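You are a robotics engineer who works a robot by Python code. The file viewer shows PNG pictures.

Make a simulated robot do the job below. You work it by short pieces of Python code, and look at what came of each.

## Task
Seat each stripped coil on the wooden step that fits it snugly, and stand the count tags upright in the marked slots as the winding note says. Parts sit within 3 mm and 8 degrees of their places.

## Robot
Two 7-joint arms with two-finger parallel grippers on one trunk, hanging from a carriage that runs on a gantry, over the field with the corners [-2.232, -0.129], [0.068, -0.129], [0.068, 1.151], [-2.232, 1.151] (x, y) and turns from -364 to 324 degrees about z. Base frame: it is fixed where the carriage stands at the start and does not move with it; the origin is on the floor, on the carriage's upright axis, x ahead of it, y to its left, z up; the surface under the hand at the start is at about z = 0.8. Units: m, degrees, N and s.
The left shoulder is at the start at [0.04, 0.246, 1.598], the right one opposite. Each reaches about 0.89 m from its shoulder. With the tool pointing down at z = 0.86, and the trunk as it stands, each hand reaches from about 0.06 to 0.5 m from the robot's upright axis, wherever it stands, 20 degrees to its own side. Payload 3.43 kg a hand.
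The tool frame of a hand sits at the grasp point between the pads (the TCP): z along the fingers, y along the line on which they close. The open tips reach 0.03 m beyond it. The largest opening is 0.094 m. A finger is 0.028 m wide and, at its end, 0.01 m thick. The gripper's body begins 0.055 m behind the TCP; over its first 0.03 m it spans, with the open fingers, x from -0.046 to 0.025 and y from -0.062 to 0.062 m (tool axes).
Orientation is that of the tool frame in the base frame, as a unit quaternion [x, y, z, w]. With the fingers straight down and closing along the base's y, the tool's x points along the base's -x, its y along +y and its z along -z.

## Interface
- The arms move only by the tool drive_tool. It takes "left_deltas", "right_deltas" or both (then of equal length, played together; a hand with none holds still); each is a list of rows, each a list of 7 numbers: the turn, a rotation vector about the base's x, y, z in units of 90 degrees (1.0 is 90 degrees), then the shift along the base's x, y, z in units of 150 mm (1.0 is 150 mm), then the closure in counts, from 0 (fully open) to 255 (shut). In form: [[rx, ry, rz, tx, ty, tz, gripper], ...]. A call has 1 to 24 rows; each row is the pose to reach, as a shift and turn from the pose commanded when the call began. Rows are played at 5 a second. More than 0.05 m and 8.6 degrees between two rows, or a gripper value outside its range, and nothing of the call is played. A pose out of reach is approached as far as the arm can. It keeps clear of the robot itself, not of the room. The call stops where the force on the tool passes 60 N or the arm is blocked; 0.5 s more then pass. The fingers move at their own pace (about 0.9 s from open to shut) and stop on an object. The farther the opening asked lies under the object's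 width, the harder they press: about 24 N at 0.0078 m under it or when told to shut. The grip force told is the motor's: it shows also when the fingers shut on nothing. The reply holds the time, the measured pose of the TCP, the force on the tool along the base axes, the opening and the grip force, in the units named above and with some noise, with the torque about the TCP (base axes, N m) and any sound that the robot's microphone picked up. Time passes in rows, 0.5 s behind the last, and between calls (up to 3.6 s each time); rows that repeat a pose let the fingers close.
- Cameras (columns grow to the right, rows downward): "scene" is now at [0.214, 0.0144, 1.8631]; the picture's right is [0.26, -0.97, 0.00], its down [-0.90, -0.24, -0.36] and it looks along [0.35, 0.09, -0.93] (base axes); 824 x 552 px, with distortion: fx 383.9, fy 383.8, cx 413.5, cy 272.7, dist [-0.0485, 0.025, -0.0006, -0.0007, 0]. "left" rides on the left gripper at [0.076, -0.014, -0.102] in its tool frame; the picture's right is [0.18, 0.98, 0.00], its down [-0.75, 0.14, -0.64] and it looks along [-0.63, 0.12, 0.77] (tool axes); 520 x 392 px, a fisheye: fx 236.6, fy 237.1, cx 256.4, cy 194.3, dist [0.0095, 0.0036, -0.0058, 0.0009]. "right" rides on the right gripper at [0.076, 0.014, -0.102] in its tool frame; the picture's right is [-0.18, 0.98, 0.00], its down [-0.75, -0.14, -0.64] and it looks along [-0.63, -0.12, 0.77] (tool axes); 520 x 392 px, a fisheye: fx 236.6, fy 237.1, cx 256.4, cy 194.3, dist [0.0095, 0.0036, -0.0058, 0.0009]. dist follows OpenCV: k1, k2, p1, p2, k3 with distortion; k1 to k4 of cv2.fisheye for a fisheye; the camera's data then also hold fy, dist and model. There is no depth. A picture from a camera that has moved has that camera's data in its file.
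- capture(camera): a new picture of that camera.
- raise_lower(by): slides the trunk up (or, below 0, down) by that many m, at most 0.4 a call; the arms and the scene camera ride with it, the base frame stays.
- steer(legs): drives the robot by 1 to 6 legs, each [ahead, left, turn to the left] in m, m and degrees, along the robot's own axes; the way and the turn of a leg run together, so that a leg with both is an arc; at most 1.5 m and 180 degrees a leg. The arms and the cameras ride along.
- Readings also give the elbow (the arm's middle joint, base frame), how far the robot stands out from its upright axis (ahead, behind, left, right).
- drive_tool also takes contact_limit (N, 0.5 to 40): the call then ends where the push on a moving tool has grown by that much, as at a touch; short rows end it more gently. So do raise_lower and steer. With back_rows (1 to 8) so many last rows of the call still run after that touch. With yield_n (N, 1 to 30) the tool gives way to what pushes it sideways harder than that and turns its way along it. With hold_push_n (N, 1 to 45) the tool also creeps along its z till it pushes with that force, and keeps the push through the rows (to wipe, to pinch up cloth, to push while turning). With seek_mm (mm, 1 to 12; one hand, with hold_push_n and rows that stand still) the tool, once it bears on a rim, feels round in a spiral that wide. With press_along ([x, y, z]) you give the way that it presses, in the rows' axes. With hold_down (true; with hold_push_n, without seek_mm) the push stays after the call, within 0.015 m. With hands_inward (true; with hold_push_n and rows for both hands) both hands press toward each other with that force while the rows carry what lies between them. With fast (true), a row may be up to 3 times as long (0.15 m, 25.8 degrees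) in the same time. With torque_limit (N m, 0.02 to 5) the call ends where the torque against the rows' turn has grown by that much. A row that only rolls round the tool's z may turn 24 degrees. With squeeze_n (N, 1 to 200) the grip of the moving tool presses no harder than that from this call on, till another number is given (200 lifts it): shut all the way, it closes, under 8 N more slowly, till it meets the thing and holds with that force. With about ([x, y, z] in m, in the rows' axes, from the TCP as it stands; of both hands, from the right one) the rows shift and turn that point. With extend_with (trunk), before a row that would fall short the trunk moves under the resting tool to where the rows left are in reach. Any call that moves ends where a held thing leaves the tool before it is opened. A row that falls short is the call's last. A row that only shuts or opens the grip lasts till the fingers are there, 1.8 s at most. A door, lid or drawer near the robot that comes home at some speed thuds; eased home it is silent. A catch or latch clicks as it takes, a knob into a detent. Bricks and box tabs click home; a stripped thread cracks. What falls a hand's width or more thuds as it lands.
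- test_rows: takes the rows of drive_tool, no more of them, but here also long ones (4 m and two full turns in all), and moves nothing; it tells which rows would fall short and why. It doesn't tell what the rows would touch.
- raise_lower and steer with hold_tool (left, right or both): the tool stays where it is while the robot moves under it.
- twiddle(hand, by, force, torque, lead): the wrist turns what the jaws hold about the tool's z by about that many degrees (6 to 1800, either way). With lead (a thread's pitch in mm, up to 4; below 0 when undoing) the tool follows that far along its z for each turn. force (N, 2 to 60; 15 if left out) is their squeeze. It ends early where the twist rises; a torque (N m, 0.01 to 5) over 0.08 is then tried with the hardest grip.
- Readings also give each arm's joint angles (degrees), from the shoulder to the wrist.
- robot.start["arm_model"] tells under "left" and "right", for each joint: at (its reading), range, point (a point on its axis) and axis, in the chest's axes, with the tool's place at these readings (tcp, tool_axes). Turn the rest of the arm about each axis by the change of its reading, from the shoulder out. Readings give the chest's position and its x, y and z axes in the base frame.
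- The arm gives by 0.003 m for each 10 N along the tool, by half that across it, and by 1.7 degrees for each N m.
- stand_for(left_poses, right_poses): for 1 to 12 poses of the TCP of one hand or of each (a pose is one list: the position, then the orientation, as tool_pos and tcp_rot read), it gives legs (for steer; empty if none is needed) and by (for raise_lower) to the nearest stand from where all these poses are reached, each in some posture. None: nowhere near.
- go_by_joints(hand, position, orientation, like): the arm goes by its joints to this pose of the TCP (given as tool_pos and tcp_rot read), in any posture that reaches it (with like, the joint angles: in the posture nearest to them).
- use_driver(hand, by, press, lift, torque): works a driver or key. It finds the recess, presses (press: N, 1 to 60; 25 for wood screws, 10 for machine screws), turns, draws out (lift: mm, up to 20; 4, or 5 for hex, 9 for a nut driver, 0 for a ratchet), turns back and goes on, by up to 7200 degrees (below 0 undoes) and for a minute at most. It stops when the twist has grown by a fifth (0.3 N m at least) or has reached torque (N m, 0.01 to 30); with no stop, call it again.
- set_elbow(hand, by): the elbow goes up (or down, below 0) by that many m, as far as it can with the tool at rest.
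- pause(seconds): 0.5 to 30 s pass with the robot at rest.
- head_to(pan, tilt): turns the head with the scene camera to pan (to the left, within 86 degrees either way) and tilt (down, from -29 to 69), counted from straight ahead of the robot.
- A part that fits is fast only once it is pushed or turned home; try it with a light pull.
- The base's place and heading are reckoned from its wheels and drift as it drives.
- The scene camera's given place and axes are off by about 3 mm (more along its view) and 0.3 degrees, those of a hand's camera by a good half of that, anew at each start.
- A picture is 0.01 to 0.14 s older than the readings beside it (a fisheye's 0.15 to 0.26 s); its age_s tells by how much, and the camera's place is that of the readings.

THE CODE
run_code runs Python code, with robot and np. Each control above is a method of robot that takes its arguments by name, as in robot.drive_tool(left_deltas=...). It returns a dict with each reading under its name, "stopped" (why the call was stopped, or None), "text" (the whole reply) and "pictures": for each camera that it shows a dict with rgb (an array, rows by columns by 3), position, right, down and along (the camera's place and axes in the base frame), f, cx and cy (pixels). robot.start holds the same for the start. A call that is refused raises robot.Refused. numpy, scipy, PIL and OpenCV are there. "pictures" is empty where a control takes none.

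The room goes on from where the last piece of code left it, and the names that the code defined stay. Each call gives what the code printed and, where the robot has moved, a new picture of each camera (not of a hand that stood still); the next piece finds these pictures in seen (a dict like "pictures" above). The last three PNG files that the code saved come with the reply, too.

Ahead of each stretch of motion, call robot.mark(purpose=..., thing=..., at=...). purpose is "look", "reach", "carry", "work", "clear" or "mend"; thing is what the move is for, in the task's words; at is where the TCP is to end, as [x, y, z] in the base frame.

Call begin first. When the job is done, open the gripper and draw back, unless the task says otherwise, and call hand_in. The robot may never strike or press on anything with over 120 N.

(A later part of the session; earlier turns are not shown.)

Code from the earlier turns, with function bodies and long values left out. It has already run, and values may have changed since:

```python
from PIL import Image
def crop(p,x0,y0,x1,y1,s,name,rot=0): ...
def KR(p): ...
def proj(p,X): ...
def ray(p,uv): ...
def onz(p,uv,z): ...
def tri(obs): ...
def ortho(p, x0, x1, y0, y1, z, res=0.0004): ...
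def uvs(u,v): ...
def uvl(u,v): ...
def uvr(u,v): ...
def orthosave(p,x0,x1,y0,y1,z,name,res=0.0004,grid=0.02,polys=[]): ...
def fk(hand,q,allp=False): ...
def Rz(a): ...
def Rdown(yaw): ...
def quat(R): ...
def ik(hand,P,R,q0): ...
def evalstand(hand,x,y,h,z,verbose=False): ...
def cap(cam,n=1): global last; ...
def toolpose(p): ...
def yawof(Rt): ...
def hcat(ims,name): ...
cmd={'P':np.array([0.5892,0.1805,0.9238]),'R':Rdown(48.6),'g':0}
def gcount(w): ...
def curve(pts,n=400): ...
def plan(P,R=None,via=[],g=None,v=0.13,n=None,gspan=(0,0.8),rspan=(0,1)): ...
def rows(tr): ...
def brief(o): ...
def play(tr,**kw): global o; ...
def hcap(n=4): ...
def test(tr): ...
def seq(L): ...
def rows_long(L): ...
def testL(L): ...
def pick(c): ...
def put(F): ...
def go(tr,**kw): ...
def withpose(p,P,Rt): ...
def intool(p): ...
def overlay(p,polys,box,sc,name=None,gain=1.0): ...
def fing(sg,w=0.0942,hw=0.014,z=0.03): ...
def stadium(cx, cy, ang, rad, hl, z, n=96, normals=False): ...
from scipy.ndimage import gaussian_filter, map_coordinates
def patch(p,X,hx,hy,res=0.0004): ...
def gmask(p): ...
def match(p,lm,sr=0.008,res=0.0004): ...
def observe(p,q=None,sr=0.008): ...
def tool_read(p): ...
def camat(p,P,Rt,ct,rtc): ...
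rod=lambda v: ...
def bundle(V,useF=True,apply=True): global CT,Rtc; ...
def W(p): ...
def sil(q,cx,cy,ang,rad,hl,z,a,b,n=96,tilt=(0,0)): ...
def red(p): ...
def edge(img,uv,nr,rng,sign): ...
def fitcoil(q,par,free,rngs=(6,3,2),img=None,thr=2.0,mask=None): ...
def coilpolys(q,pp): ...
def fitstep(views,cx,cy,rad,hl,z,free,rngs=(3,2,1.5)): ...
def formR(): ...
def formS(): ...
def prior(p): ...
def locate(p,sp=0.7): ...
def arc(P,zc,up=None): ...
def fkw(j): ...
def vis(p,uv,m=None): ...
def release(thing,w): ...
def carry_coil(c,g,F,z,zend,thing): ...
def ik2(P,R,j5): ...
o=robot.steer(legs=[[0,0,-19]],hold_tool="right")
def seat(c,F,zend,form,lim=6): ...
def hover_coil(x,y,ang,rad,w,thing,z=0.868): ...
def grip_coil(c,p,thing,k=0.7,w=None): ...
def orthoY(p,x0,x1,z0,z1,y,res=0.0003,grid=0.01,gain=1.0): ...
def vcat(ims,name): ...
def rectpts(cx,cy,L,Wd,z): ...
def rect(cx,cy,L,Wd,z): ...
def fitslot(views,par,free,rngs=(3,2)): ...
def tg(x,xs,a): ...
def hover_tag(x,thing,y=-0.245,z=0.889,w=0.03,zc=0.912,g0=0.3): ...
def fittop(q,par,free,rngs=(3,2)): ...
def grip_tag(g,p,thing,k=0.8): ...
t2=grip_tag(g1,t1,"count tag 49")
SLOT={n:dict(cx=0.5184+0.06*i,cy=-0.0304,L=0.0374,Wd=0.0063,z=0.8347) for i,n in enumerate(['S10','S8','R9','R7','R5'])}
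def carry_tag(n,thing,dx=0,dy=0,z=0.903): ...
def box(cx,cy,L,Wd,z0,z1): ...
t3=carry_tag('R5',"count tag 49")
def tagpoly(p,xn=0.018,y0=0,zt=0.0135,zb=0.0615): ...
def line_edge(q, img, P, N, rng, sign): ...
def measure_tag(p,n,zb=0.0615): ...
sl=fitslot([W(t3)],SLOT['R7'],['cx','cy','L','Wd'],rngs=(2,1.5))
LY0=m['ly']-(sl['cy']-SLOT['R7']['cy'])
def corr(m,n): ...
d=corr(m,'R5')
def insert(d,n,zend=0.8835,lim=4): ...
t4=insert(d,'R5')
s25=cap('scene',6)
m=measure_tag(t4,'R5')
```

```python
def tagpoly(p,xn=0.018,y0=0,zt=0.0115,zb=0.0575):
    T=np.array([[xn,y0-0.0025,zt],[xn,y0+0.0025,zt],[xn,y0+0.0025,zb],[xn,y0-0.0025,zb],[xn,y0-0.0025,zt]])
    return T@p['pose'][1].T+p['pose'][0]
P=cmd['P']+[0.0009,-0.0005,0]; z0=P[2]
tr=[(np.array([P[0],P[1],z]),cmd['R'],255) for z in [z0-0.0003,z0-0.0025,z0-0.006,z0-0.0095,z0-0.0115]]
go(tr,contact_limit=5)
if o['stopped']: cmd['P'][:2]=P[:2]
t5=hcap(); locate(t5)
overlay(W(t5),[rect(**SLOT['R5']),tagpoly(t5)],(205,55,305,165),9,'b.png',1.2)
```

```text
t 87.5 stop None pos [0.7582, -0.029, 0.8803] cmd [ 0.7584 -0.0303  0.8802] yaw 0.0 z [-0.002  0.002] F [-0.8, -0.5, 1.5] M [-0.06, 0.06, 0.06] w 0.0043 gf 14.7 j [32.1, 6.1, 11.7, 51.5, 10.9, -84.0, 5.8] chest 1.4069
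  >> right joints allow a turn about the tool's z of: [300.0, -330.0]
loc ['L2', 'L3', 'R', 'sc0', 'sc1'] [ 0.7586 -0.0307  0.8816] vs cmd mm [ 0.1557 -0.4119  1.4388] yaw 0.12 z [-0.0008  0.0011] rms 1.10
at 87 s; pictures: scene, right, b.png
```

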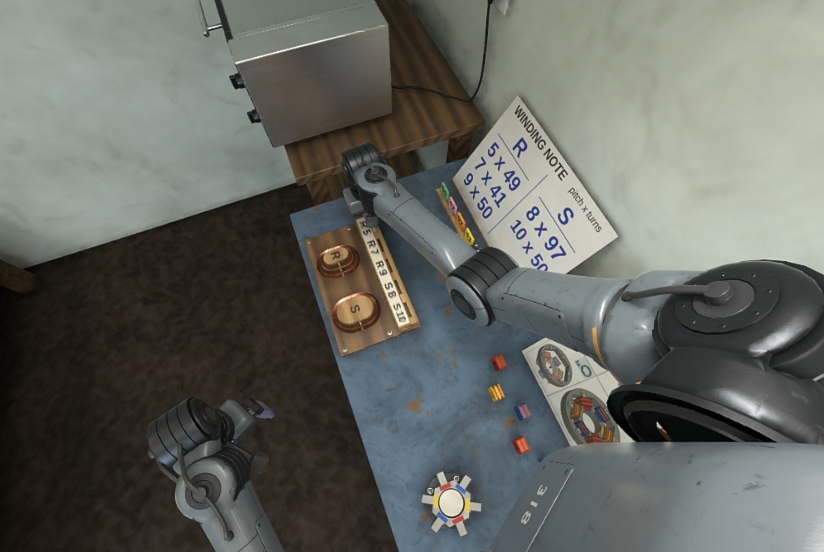

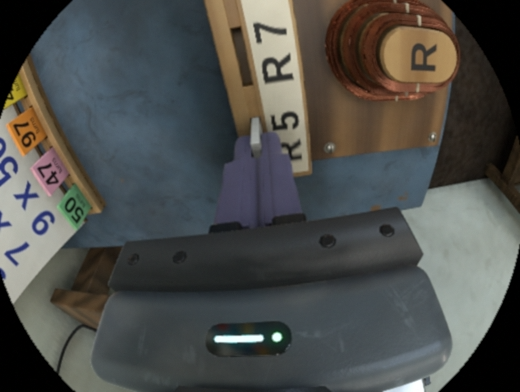

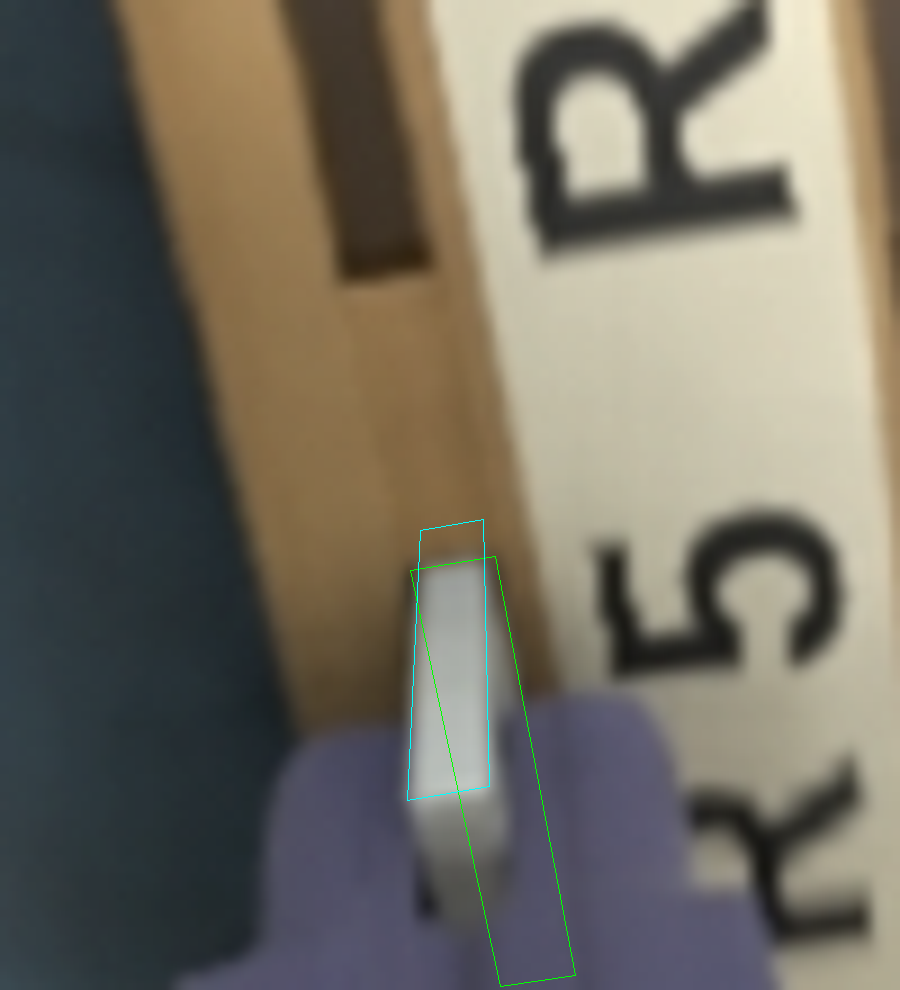

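```python
release("count tag 49",0.026)
t6=hcap(); locate(t6)
f6=fittop(W(t6),dict(cx=0.7584,cy=-0.0305,L=0.0355,Wd=0.005,z=0.8695),['cx','cy','z'])
overlay(W(t6),[rect(**SLOT['R5']),rect(**f6)],(205,85,305,225),8,'a.png',1.2)
t7=hover_tag(0.6382,"count tag 41",y=-0.2445,w=0.026,zc=0.918)
g7=fittop(W(t7),dict(cx=0.6382,cy=-0.245,L=0.0355,Wd=0.005,z=0.8495),['cx','cy','L'],rngs=(4,2))
overlay(W(t7),[rect(**g7)],(205,70,305,210),8,'b.png',1.3)
```

```text
t 88.2 stop None pos [0.7583, -0.029, 0.8802] cmd [ 0.7584 -0.0303  0.8802] yaw 0.0 z [-0.002  0.002] F [-0.5, 0.0, -0.5] M [0.02, -0.04, 0.03] w 0.0263 gf 0.0 j [32.1, 6.1, 11.7, 51.5, 10.9, -84.0, 5.8] chest 1.4069
  >> right_mean force: [-0.43, -0.2, 0.1]
  >> right joints allow a turn about the tool's z of: [300.0, -330.0]
loc ['L2', 'L3', 'R', 'sc1'] [ 0.7587 -0.0301  0.88  ] vs cmd mm [ 0.2639  0.136  -0.234 ] yaw 0.09 z [-0.0021 -0.0004] rms 0.91
{'cx': 0.759, 'cy': -0.0302, 'L': 0.0355, 'Wd': 0.005, 'z': 0.8682} n 20 rms 0.23
t 91.1 stop None pos [0.6381, -0.2442, 0.8882] cmd [ 0.6382 -0.2445  0.889 ] yaw 0.0 z [-0.002  0.002] F [-0.3, 0.1, 0.0] M [-0.01, -0.02, -0.03] w 0.0263 gf 0.1 j [4.0, 3.8, 36.0, 90.2, 6.9, -95.9, -13.2] chest 1.4069
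  >> right joints allow a turn about the tool's z of: [240.0, -230.0]
loc ['L2', 'L3', 'L4'] [ 0.6379 -0.2446  0.8881] vs cmd mm [-0.3491 -0.0801 -0.8895] yaw 0.16 z [-0.0023 -0.0011] rms 0.34
{'cx': 0.639, 'cy': -0.2452, 'L': 0.0353, 'Wd': 0.005, 'z': 0.8495} n 19 rms 0.26
at 91 s; pictures: scene, right, a.png, b.png
```

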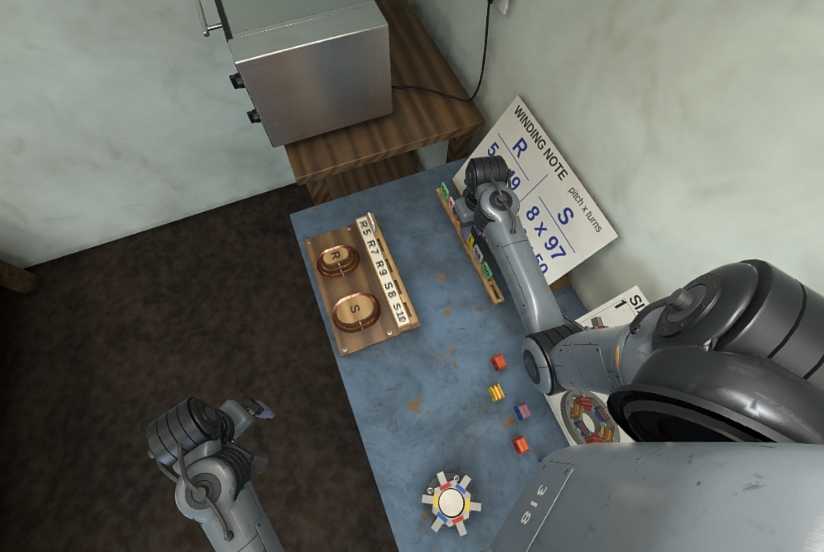

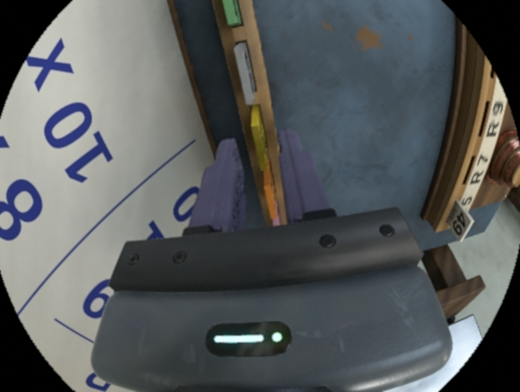

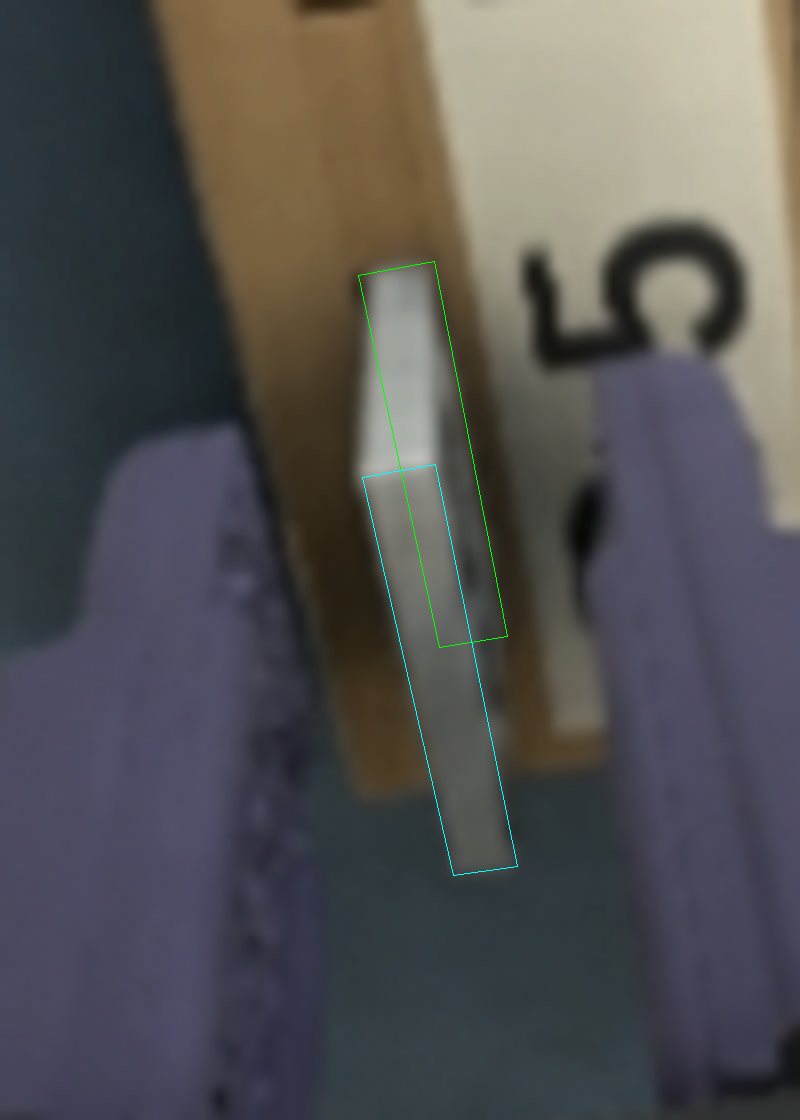

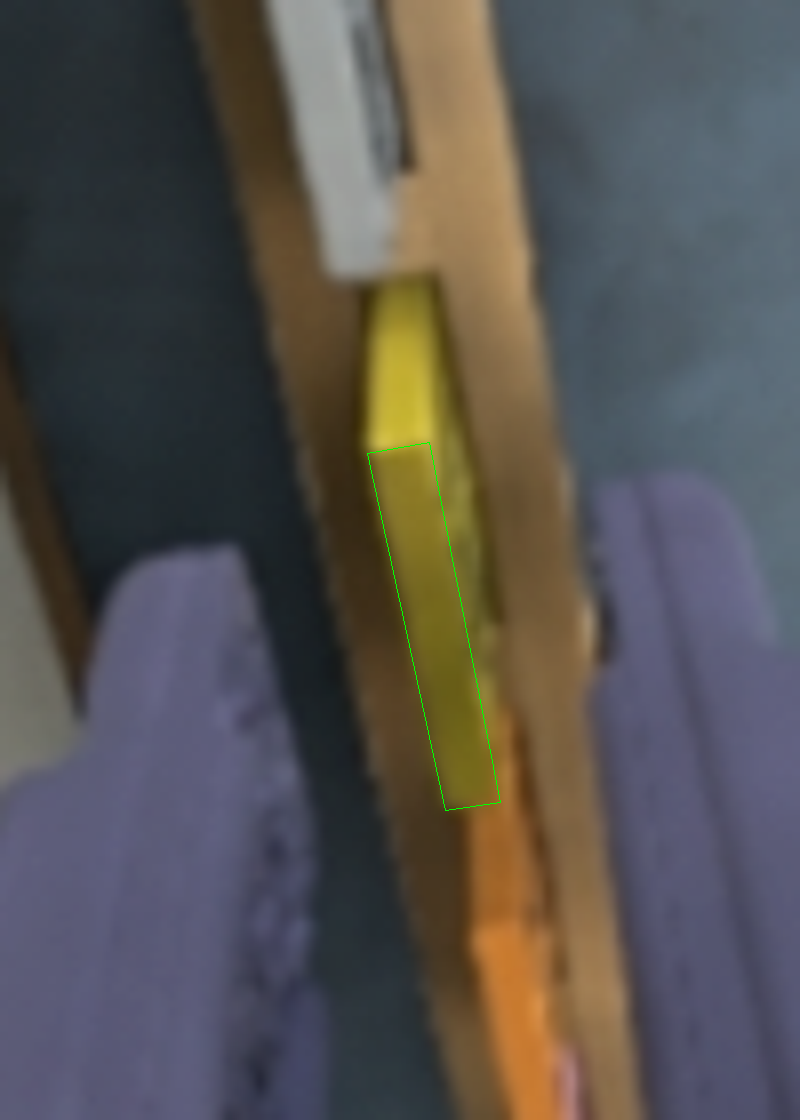

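```python
LY0+=0.0003
def aim(q,n):
    m=measure_tag(q,n,zb=0.0585); d=corr(m,n); print('corr',d)
    overlay(W(q),[rect(**SLOT[n]),tagpoly(q,xn=m['xb'],y0=m['y0'],zb=0.0585)],(205,55,305,165),9,'a.png',1.2); return d
print(aim(t3,'R5'))
t8=grip_tag(g7,t7,"count tag 41")
assert 0.003<o['right_width']<0.0055
t9=carry_tag('R7',"count tag 41",z=0.900)
d=aim(t9,'R7')
```

```text
xb 0.0181 xt 0.0184 yl -0.0001 yr 0.0000 | slot dx 0.0000 label dy 0.0001 foot [ 0.7582 -0.031   0.8438]
corr [0.0002 0.0001]
[0.0002 0.0001]
t 93.2 stop None pos [0.6396, -0.2456, 0.862] cmd [ 0.6394 -0.2451  0.862 ] yaw 0.0 z [-0.002  0.002] F [-1.0, 0.0, 0.2] M [0.03, 0.01, 0.02] w 0.0041 gf 24.1 j [4.7, 3.7, 36.6, 85.5, 6.6, -91.6, -13.6] chest 1.4069
  >> right joints allow a turn about the tool's z of: [260.0, -240.0]
loc ['L2', 'L3'] [ 0.6397 -0.2453  0.8615] vs cmd mm [ 0.3336 -0.2698 -0.5361] yaw 0.04 z [-0.0019 -0.001 ] rms 0.31
t 96.2 stop None pos [0.6969, -0.0307, 0.8989] cmd [ 0.6984 -0.0304  0.9   ] yaw 0.0 z [-0.002  0.002] F [0.2, -0.2, -0.3] M [0.05, 0.02, -0.04] w 0.0044 gf 15.2 j [19.3, 4.0, 9.0, 73.7, 12.5, -93.5, 7.5] chest 1.4069
  >> right joints allow a turn about the tool's z of: [260.0, -290.0]
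loc ['L4', 'L5', 'R', 'sc0', 'sc1'] [ 0.6974 -0.031   0.8996] vs cmd mm [-0.9947 -0.5869 -0.3697] yaw 0.07 z [-0.0018 -0.0011] rms 0.43
xb 0.0189 xt 0.0196 yl 0.0000 yr 0.0001 | slot dx -0.0007 label dy 0.0002 foot [ 0.6964 -0.031   0.8411]
corr [0.0013 0.0002]
at 96 s; pictures: scene, right, a.png
```

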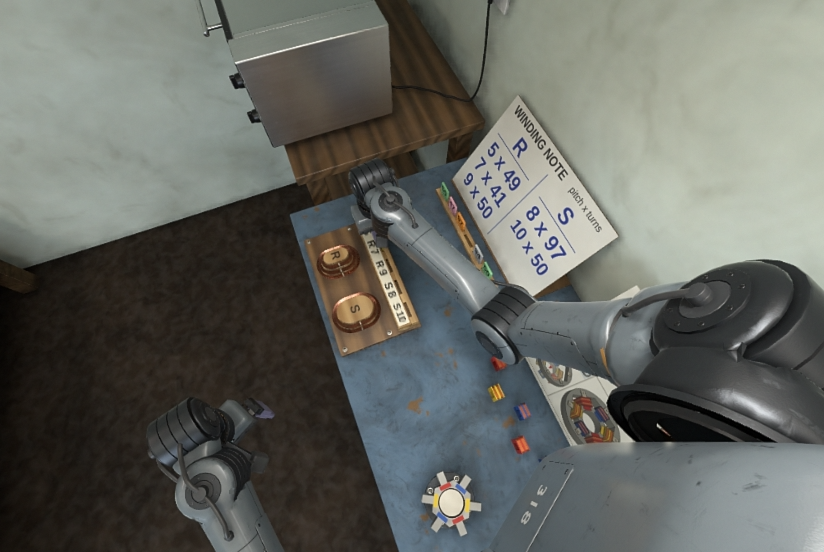

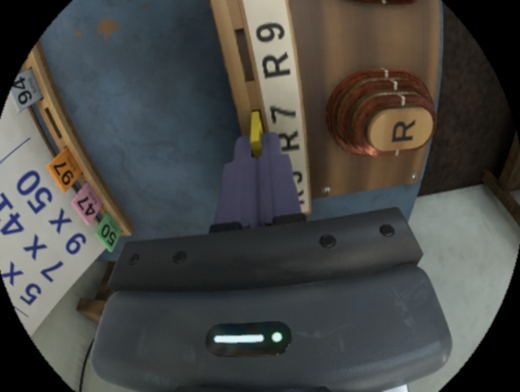

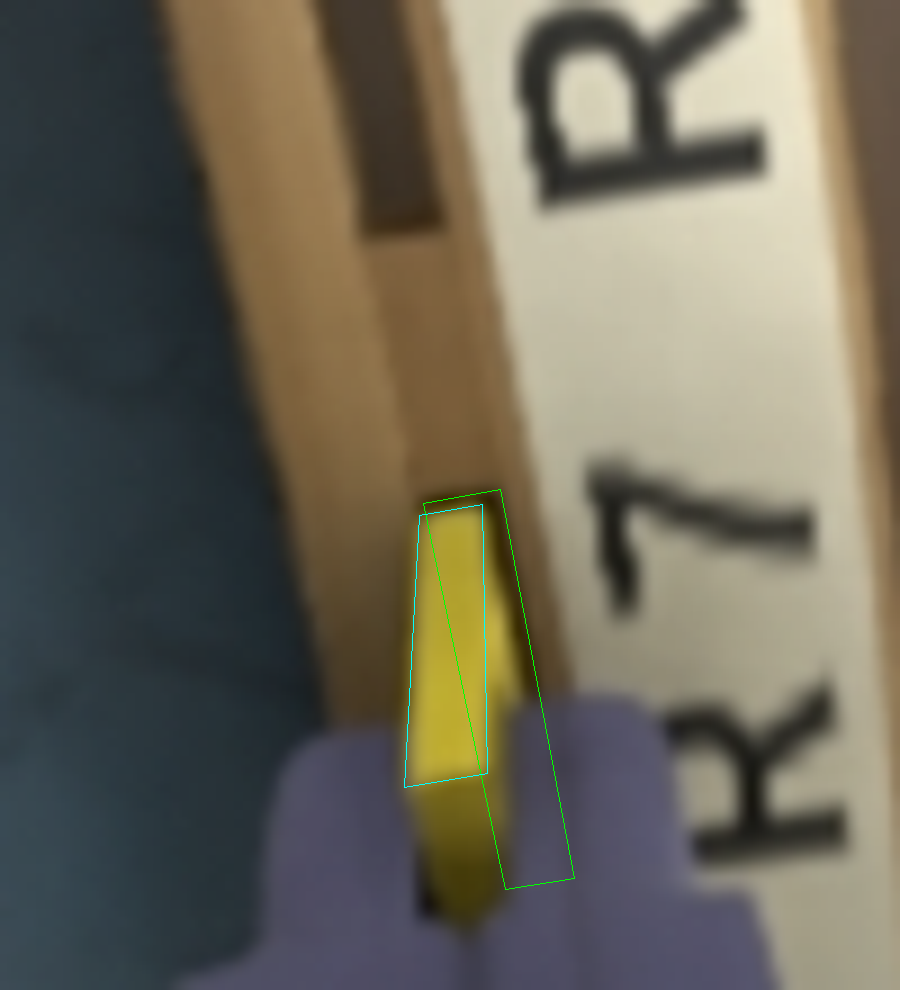

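```python
NB={'R5':'R7','R7':'R9','R9':'S8','S8':'S10'}
def aim(q,n):
    m=measure_tag(q,n,zb=0.0585)
    if n in NB:
        sl=fitslot([W(q)],SLOT[NB[n]],['cx','cy','L','Wd'],rngs=(2.5,1.5)); m['sx']=sl['cx']+sl['L']/2-0.0002-(SLOT[NB[n]]['cx']+0.0187)
    d=corr(m,n); print('sx',m['sx'],'corr',d)
    overlay(W(q),[rect(**SLOT[n]),tagpoly(q,xn=m['xb'],y0=m['y0'],zb=0.0585)],(205,55,305,165),9,'a.png',1.2); return d
d=aim(t9,'R7')
assert np.abs(d).max()<0.0025
t10=insert(d,'R7',zend=0.8805,lim=5)
```

```text
xb 0.0189 xt 0.0196 yl 0.0000 yr 0.0001 | slot dx -0.0007 label dy 0.0002 foot [ 0.6964 -0.031   0.8411]
{'cx': 0.6384, 'cy': -0.0305, 'L': 0.0377, 'Wd': 0.0067, 'z': 0.8347} n 36 rms 0.16
sx -5.37269888969405e-05 corr [0.0019 0.0002]
t 98.2 stop stopped in row 6 (right hand): the force on the tool changed by as much as was asked; the commanded pose now lies on the row's line, as far along as the tool got pos [0.7003, -0.0311, 0.8812] cmd [ 0.7003 -0.0311  0.8812] yaw 0.0 z [-0.002  0.002] F [-1.5, 0.4, 0.2] M [-0.01, 0.01, 0.01] w 0.0044 gf 15.0 j [20.1, 3.6, 9.7, 69.9, 12.1, -90.5, 7.2] chest 1.4068
  >> right joints allow a turn about the tool's z of: [300.0, -290.0]
  >> stopped in row 6 (right hand): the force on the tool changed by as much as was asked; the commanded pose now lies on the row's line, as far along as the tool got
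loc ['L4', 'L5', 'R', 'sc1'] [ 0.7002 -0.0306  0.8812] vs cmd mm [-0.1186 -0.3679 -0.0488] yaw 0.07 z [-0.0029 -0.0004] rms 0.61
at 98 s; pictures: scene, right, a.png, b.png
```

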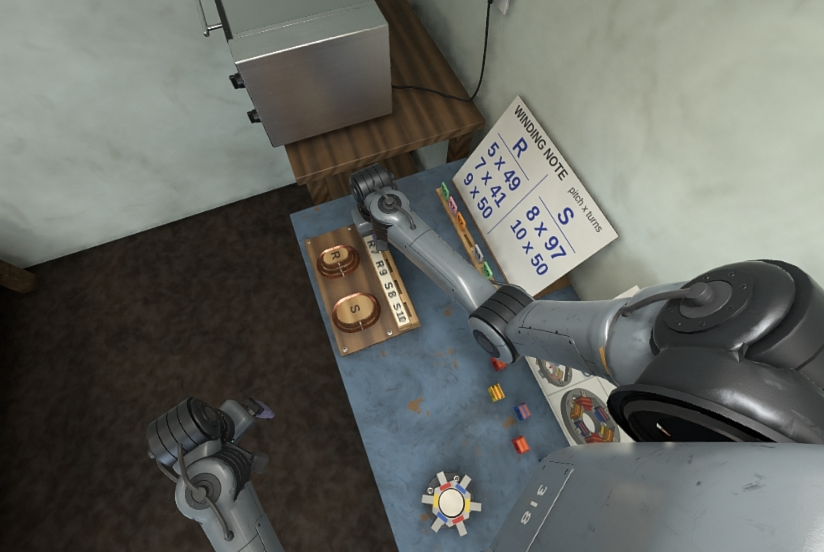

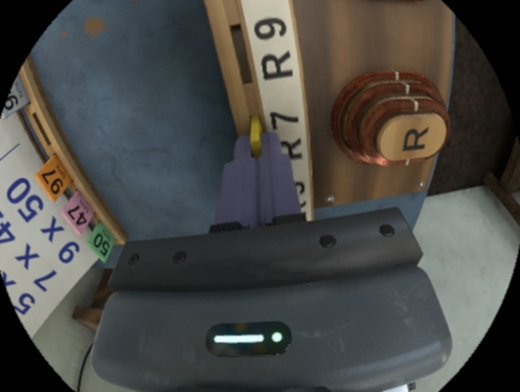

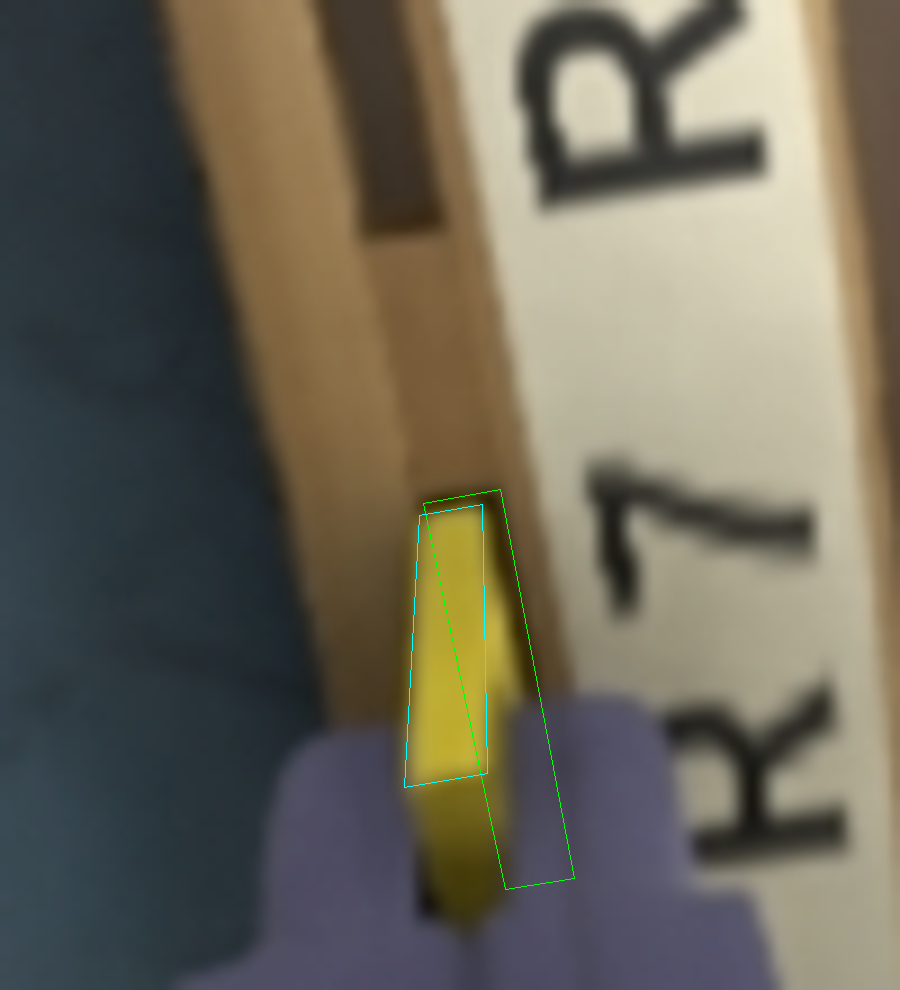

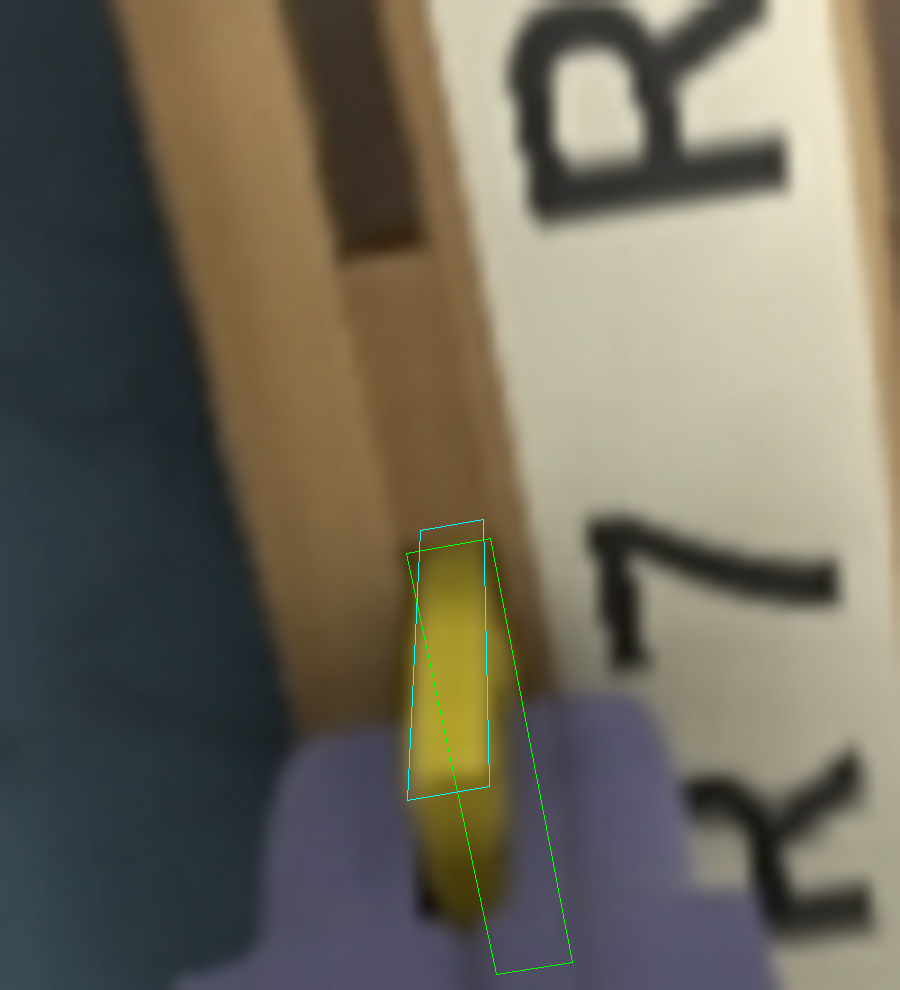

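```python
def let_go(n,thing):
    release(thing,0.026)
    q=hcap(); locate(q)
    f=fittop(W(q),dict(cx=SLOT[n]['cx'],cy=-0.0305,L=0.0355,Wd=0.005,z=0.869),['cx','cy','z'])
    overlay(W(q),[rect(**SLOT[n]),rect(**f)],(205,85,305,225),6,'a.png',1.2); return q,f
def find_tag(x,thing):
    q=hover_tag(x,thing,y=-0.2448,w=0.026,zc=0.918)
    g=fittop(W(q),dict(cx=x,cy=-0.245,L=0.0355,Wd=0.005,z=0.8495),['cx','cy','L'],rngs=(4,2))
    overlay(W(q),[rect(**g)],(205,70,305,210),6,'b.png',1.3); return q,g
t11,f11=let_go('R7',"count tag 41")
t12,g12=find_tag(0.7886,"count tag 50")
```

```text
t 98.9 stop None pos [0.7003, -0.0311, 0.8812] cmd [ 0.7003 -0.0302  0.8812] yaw 0.0 z [-0.002  0.002] F [1.1, -0.3, -0.2] M [-0.03, -0.03, 0.01] w 0.0263 gf 0.0 j [20.1, 3.6, 9.7, 69.9, 12.1, -90.4, 7.2] chest 1.4069
  >> right_mean force: [0.05, -0.01, 0.34]
  >> right joints allow a turn about the tool's z of: [300.0, -290.0]
loc ['L4', 'L5', 'R', 'sc1'] [ 0.7002 -0.0306  0.8812] vs cmd mm [-0.1164 -0.4245 -0.0234] yaw 0.08 z [-0.0031 -0.0002] rms 0.56
{'cx': 0.6983, 'cy': -0.0304, 'L': 0.0355, 'Wd': 0.005, 'z': 0.8701} n 19 rms 0.32
t 101.8 stop None pos [0.7878, -0.2448, 0.8899] cmd [ 0.7886 -0.2448  0.889 ] yaw 0.0 z [-0.002  0.002] F [0.4, 0.4, 0.4] M [0.02, 0.01, -0.01] w 0.0263 gf 0.0 j [29.5, 19.2, 30.7, 49.7, 2.7, -84.5, -8.7] chest 1.4069
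  >> right joints allow a turn about the tool's z of: [260.0, -240.0]
loc [] [ 0.7882 -0.2451  0.8902] vs cmd mm [-0.3666 -0.3175  1.2104] yaw 0.02 z [-0.002   0.0012] rms 0.00
{'cx': 0.7886, 'cy': -0.2441, 'L': 0.0355, 'Wd': 0.005, 'z': 0.8495} n 20 rms 0.45
at 102 s; pictures: scene, right, a.png, b.png
```

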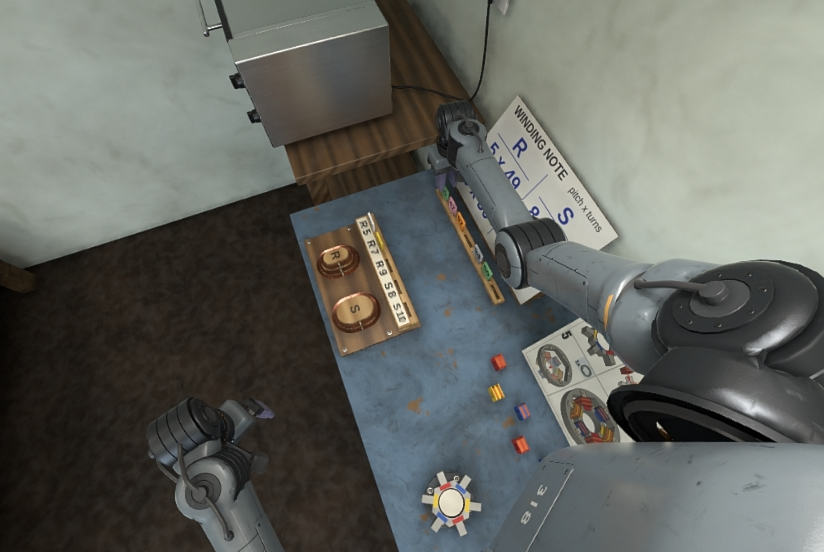

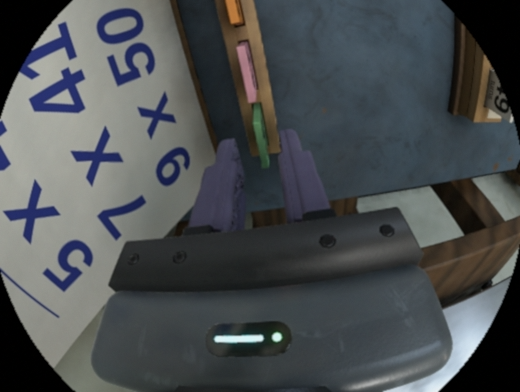

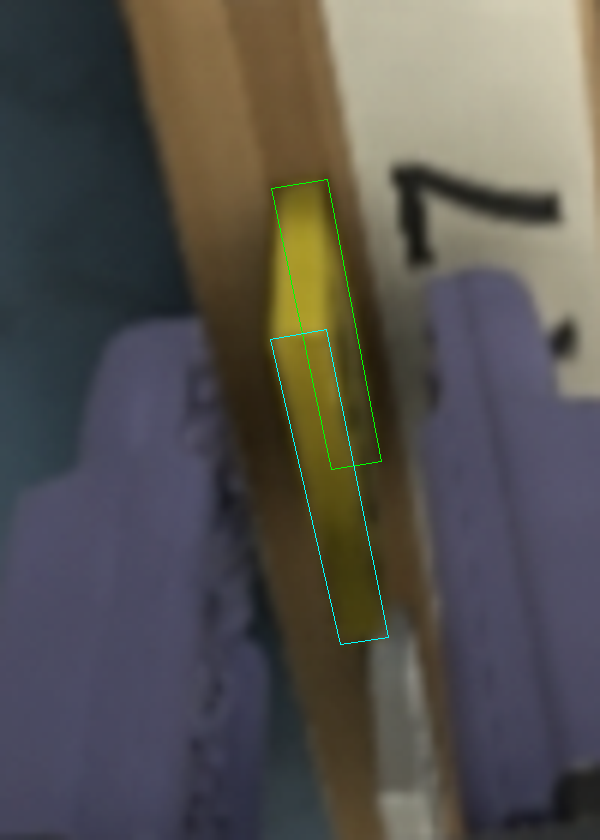

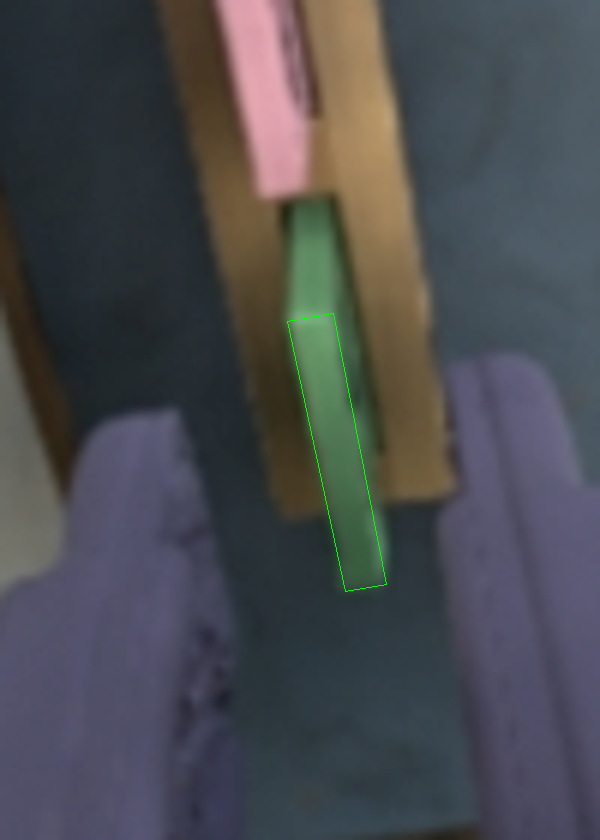

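```python
t13=grip_tag(g12,t12,"count tag 50",k=0.4)
assert 0.003<o['right_width']<0.0055
t14=carry_tag('R9',"count tag 50",dx=0.0003,dy=0.0002,z=0.900)
d=aim(t14,'R9')
```

```text
t 103.7 stop None pos [0.7877, -0.244, 0.8628] cmd [ 0.7887 -0.244   0.862 ] yaw 0.0 z [ 0.004 -0.002] F [0.3, 0.0, 0.9] M [-0.04, -0.04, 0.02] w 0.0044 gf 17.9 j [30.8, 19.8, 30.4, 43.0, 2.6, -78.9, -8.5] chest 1.4069
  >> right joints allow a turn about the tool's z of: [230.0, -220.0]
loc [] [ 0.7878 -0.2444  0.8626] vs cmd mm [-0.9686 -0.3646  0.631 ] yaw -0.04 z [ 0.0037 -0.0007] rms 0.00
t 107.1 stop None pos [0.6383, -0.0307, 0.9005] cmd [ 0.6387 -0.0302  0.9   ] yaw 0.0 z [-0.002  0.002] F [0.2, -0.4, 0.3] M [-0.01, 0.01, -0.03] w 0.0044 gf 15.3 j [9.4, 2.5, 6.5, 87.1, 12.7, -97.0, 10.4] chest 1.4069
  >> right joints allow a turn about the tool's z of: [210.0, -250.0]
loc ['L6', 'L7', 'S'] [ 0.6385 -0.0308  0.9006] vs cmd mm [-0.2406 -0.5535  0.6007] yaw -0.01 z [-0.003   0.0014] rms 0.31
xb 0.0178 xt 0.0184 yl 0.0003 yr 0.0001 | slot dx -0.0007 label dy 0.0006 foot [ 0.6384 -0.0305  0.8421]
{'cx': 0.5782, 'cy': -0.03, 'L': 0.0374, 'Wd': 0.0066, 'z': 0.8347} n 36 rms 0.13
sx -0.0004232133993034015 corr [-0.0005  0.0001]
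at 107 s; pictures: scene, right, a.png
```

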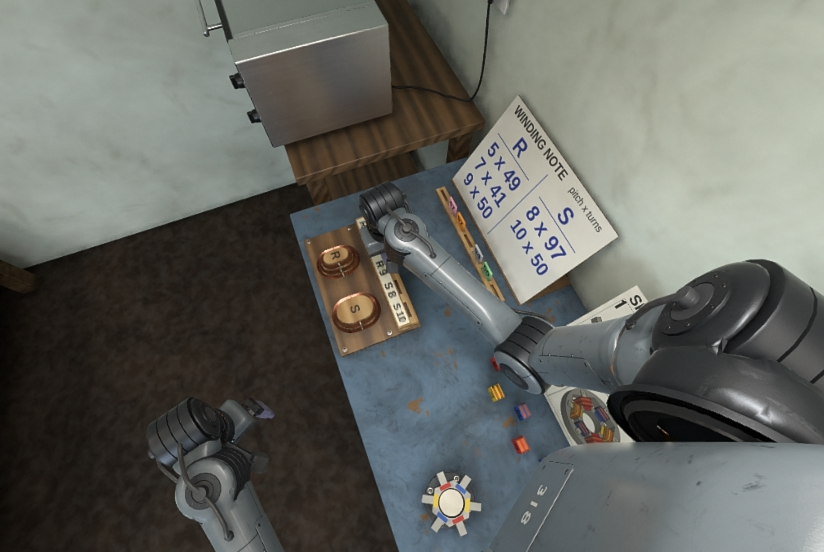

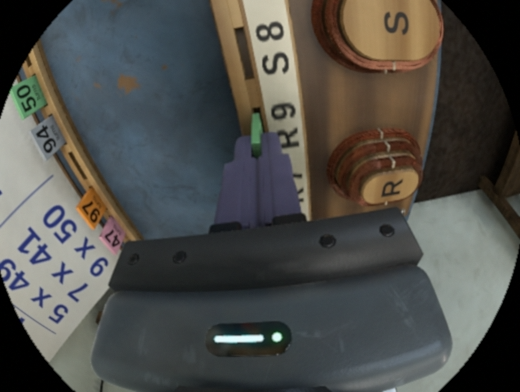

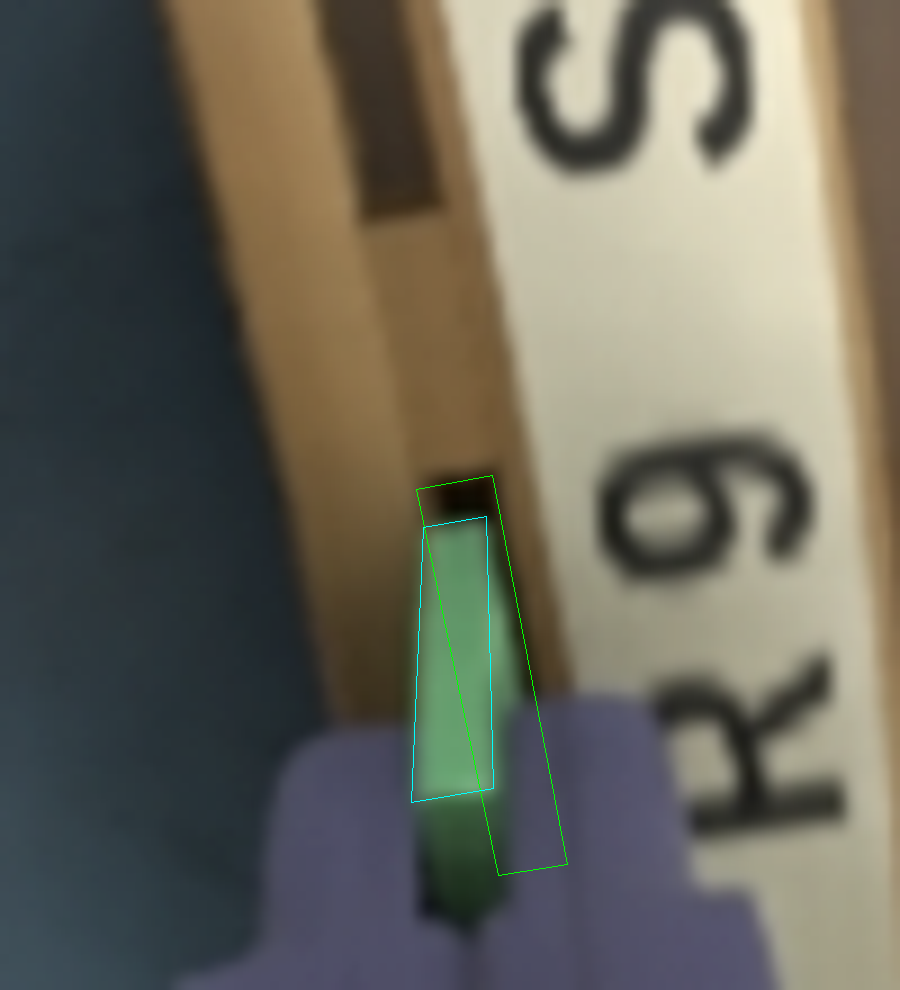

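```python
t15=insert(d+[-0.0002,0.0002],'R9',zend=0.8808,lim=5)
if t15['pose'][0][2]<0.8845:
    t16,f16=let_go('R9',"count tag 50")
    t17,g17=find_tag(0.6886,"count tag 97")
```

```text
t 108.9 stop stopped in row 6 (right hand): the force on the tool changed by as much as was asked; the commanded pose now lies on the row's line, as far along as the tool got pos [0.6389, -0.0308, 0.8826] cmd [ 0.6389 -0.0308  0.8826] yaw 0.0 z [-0.002  0.002] F [0.2, 0.6, 0.2] M [-0.01, 0.06, -0.01] w 0.0044 gf 14.8 j [9.5, 1.9, 6.9, 84.4, 12.5, -94.2, 10.1] chest 1.4068
  >> right joints allow a turn about the tool's z of: [220.0, -260.0]
  >> stopped in row 6 (right hand): the force on the tool changed by as much as was asked; the commanded pose now lies on the row's line, as far along as the tool got
loc ['L6', 'L7', 'S'] [ 0.6383 -0.0302  0.882 ] vs cmd mm [ 0.2673 -0.3193 -0.6006] yaw 0.01 z [-0.0025  0.0018] rms 0.64
t 109.7 stop None pos [0.6387, -0.0301, 0.8837] cmd [ 0.638  -0.0299  0.8826] yaw 0.0 z [-0.002  0.002] F [0.6, 0.0, -0.6] M [0.01, 0.05, 0.0] w 0.0265 gf 0.2 j [9.6, 2.0, 6.9, 84.3, 12.6, -94.2, 10.2] chest 1.4069
  >> right_mean force: [-0.19, 0.08, -0.01]
  >> right joints allow a turn about the tool's z of: [220.0, -260.0]
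loc ['L6', 'L7', 'S'] [ 0.6386 -0.0293  0.8824] vs cmd mm [ 0.5859  0.6484 -0.2327] yaw -0.02 z [-0.0016 -0.    ] rms 0.73
{'cx': 0.6397, 'cy': -0.0299, 'L': 0.0355, 'Wd': 0.005, 'z': 0.8679} n 20 rms 0.24
t 112.2 stop None pos [0.6872, -0.2457, 0.8909] cmd [ 0.6886 -0.2448  0.889 ] yaw 0.0 z [-0.004  0.004] F [-0.4, -0.6, 0.4] M [-0.03, 0.02, 0.0] w 0.0265 gf 0.1 j [11.5, 8.6, 35.4, 79.5, 5.2, -94.1, -11.8] chest 1.4069
  >> right joints allow a turn about the tool's z of: [250.0, -240.0]
loc [] [ 0.6879 -0.2454  0.8904] vs cmd mm [-0.7198 -0.5645  1.3595] yaw 0.01 z [-0.0035  0.0039] rms 0.00
{'cx': 0.6863, 'cy': -0.2433, 'L': 0.0345, 'Wd': 0.005, 'z': 0.8495} n 20 rms 0.13
at 112 s; pictures: scene, right, a.png, b.png
```

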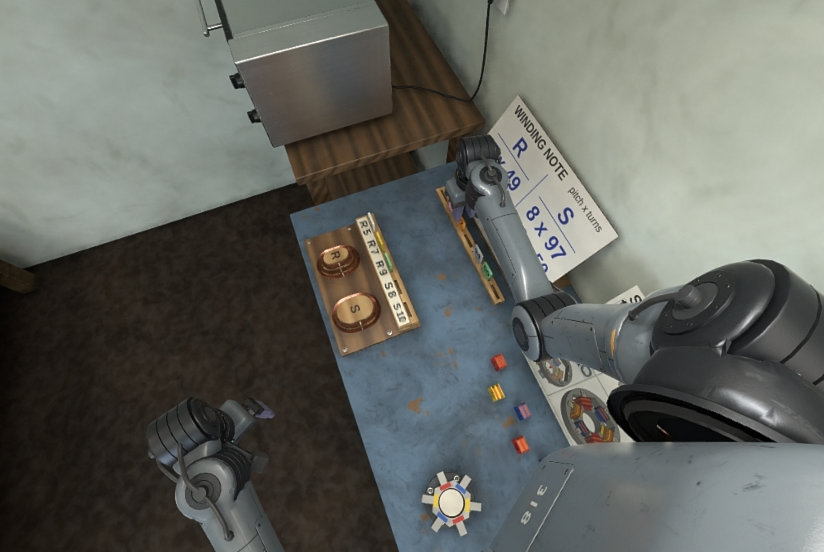

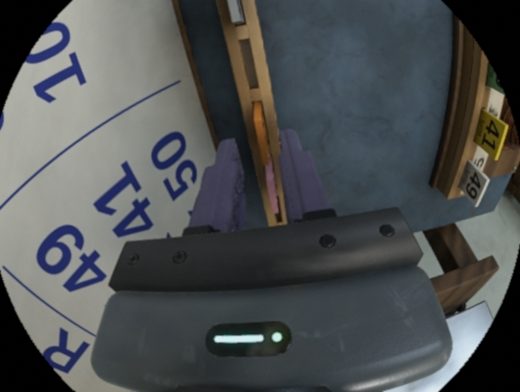

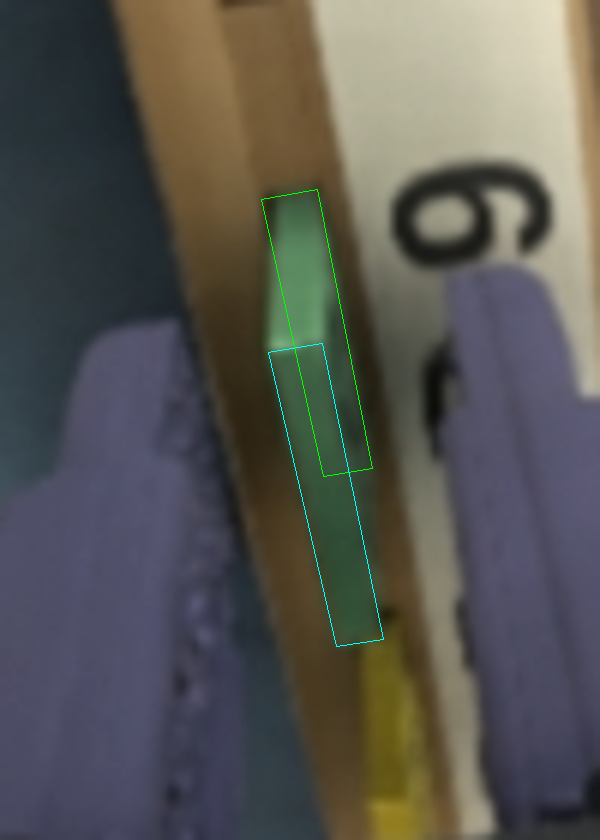

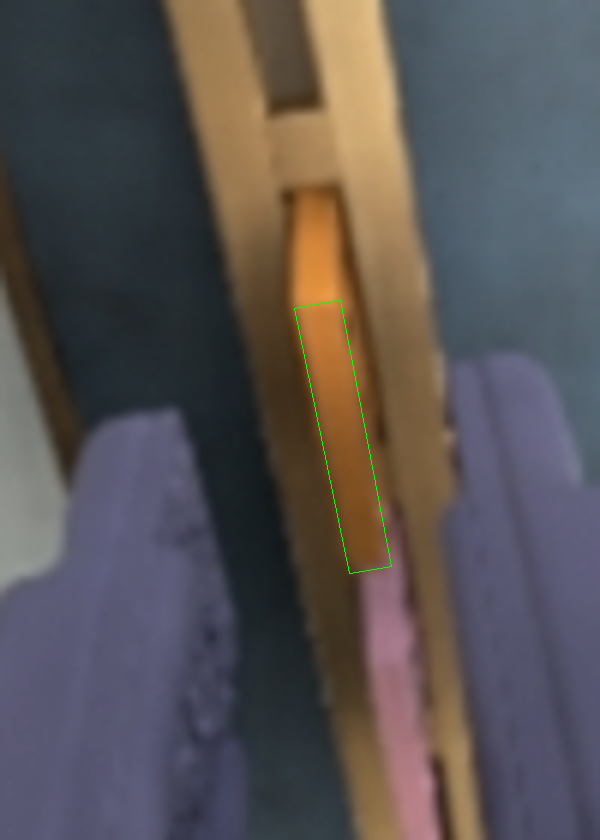

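```python
t18=grip_tag(dict(g17,cx=0.6872,cy=-0.2441),t17,"count tag 97",k=0.4)
assert 0.003<o['right_width']<0.0055
t19=carry_tag('S8',"count tag 97",dx=0.0,dy=0.0004,z=0.900)
d=aim(t19,'S8')
```

```text
t 114.5 stop None pos [0.6871, -0.2429, 0.8636] cmd [ 0.6875 -0.2439  0.862 ] yaw 0.0 z [-0.004  0.002] F [0.2, 0.4, -0.7] M [0.02, -0.01, 0.0] w 0.0043 gf 18.6 j [11.8, 8.4, 35.6, 75.2, 5.1, -89.8, -11.8] chest 1.4069
  >> right joints allow a turn about the tool's z of: [330.0, -270.0]
loc [] [ 0.6875 -0.2438  0.8635] vs cmd mm [-0.0213  0.1336  1.5132] yaw -0.07 z [-0.0028  0.0035] rms 0.00
t 117.8 stop None pos [0.5784, -0.0293, 0.9007] cmd [ 0.5784 -0.03    0.9   ] yaw 0.0 z [-0.002  0.002] F [-0.2, 0.1, -0.2] M [-0.01, -0.01, 0.01] w 0.0044 gf 14.4 j [0.1, 1.7, 3.0, 98.1, 12.6, -98.6, 14.2] chest 1.4069
  >> right joints allow a turn about the tool's z of: [200.0, -250.0]
loc ['L8', 'L9', 'S'] [ 0.5788 -0.0297  0.9   ] vs cmd mm [0.3559 0.3035 0.0087] yaw -0.05 z [-0.0035  0.0015] rms 1.01
xb 0.0176 xt 0.0184 yl 0.0005 yr 0.0001 | slot dx -0.0005 label dy 0.0004 foot [ 0.5789 -0.0293  0.8415]
{'cx': 0.518, 'cy': -0.0302, 'L': 0.0376, 'Wd': 0.0066, 'z': 0.8347} n 36 rms 0.12
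sx -0.0005270237683429047 corr [-0.001  -0.0013]
at 118 s; pictures: scene, right, a.png
```

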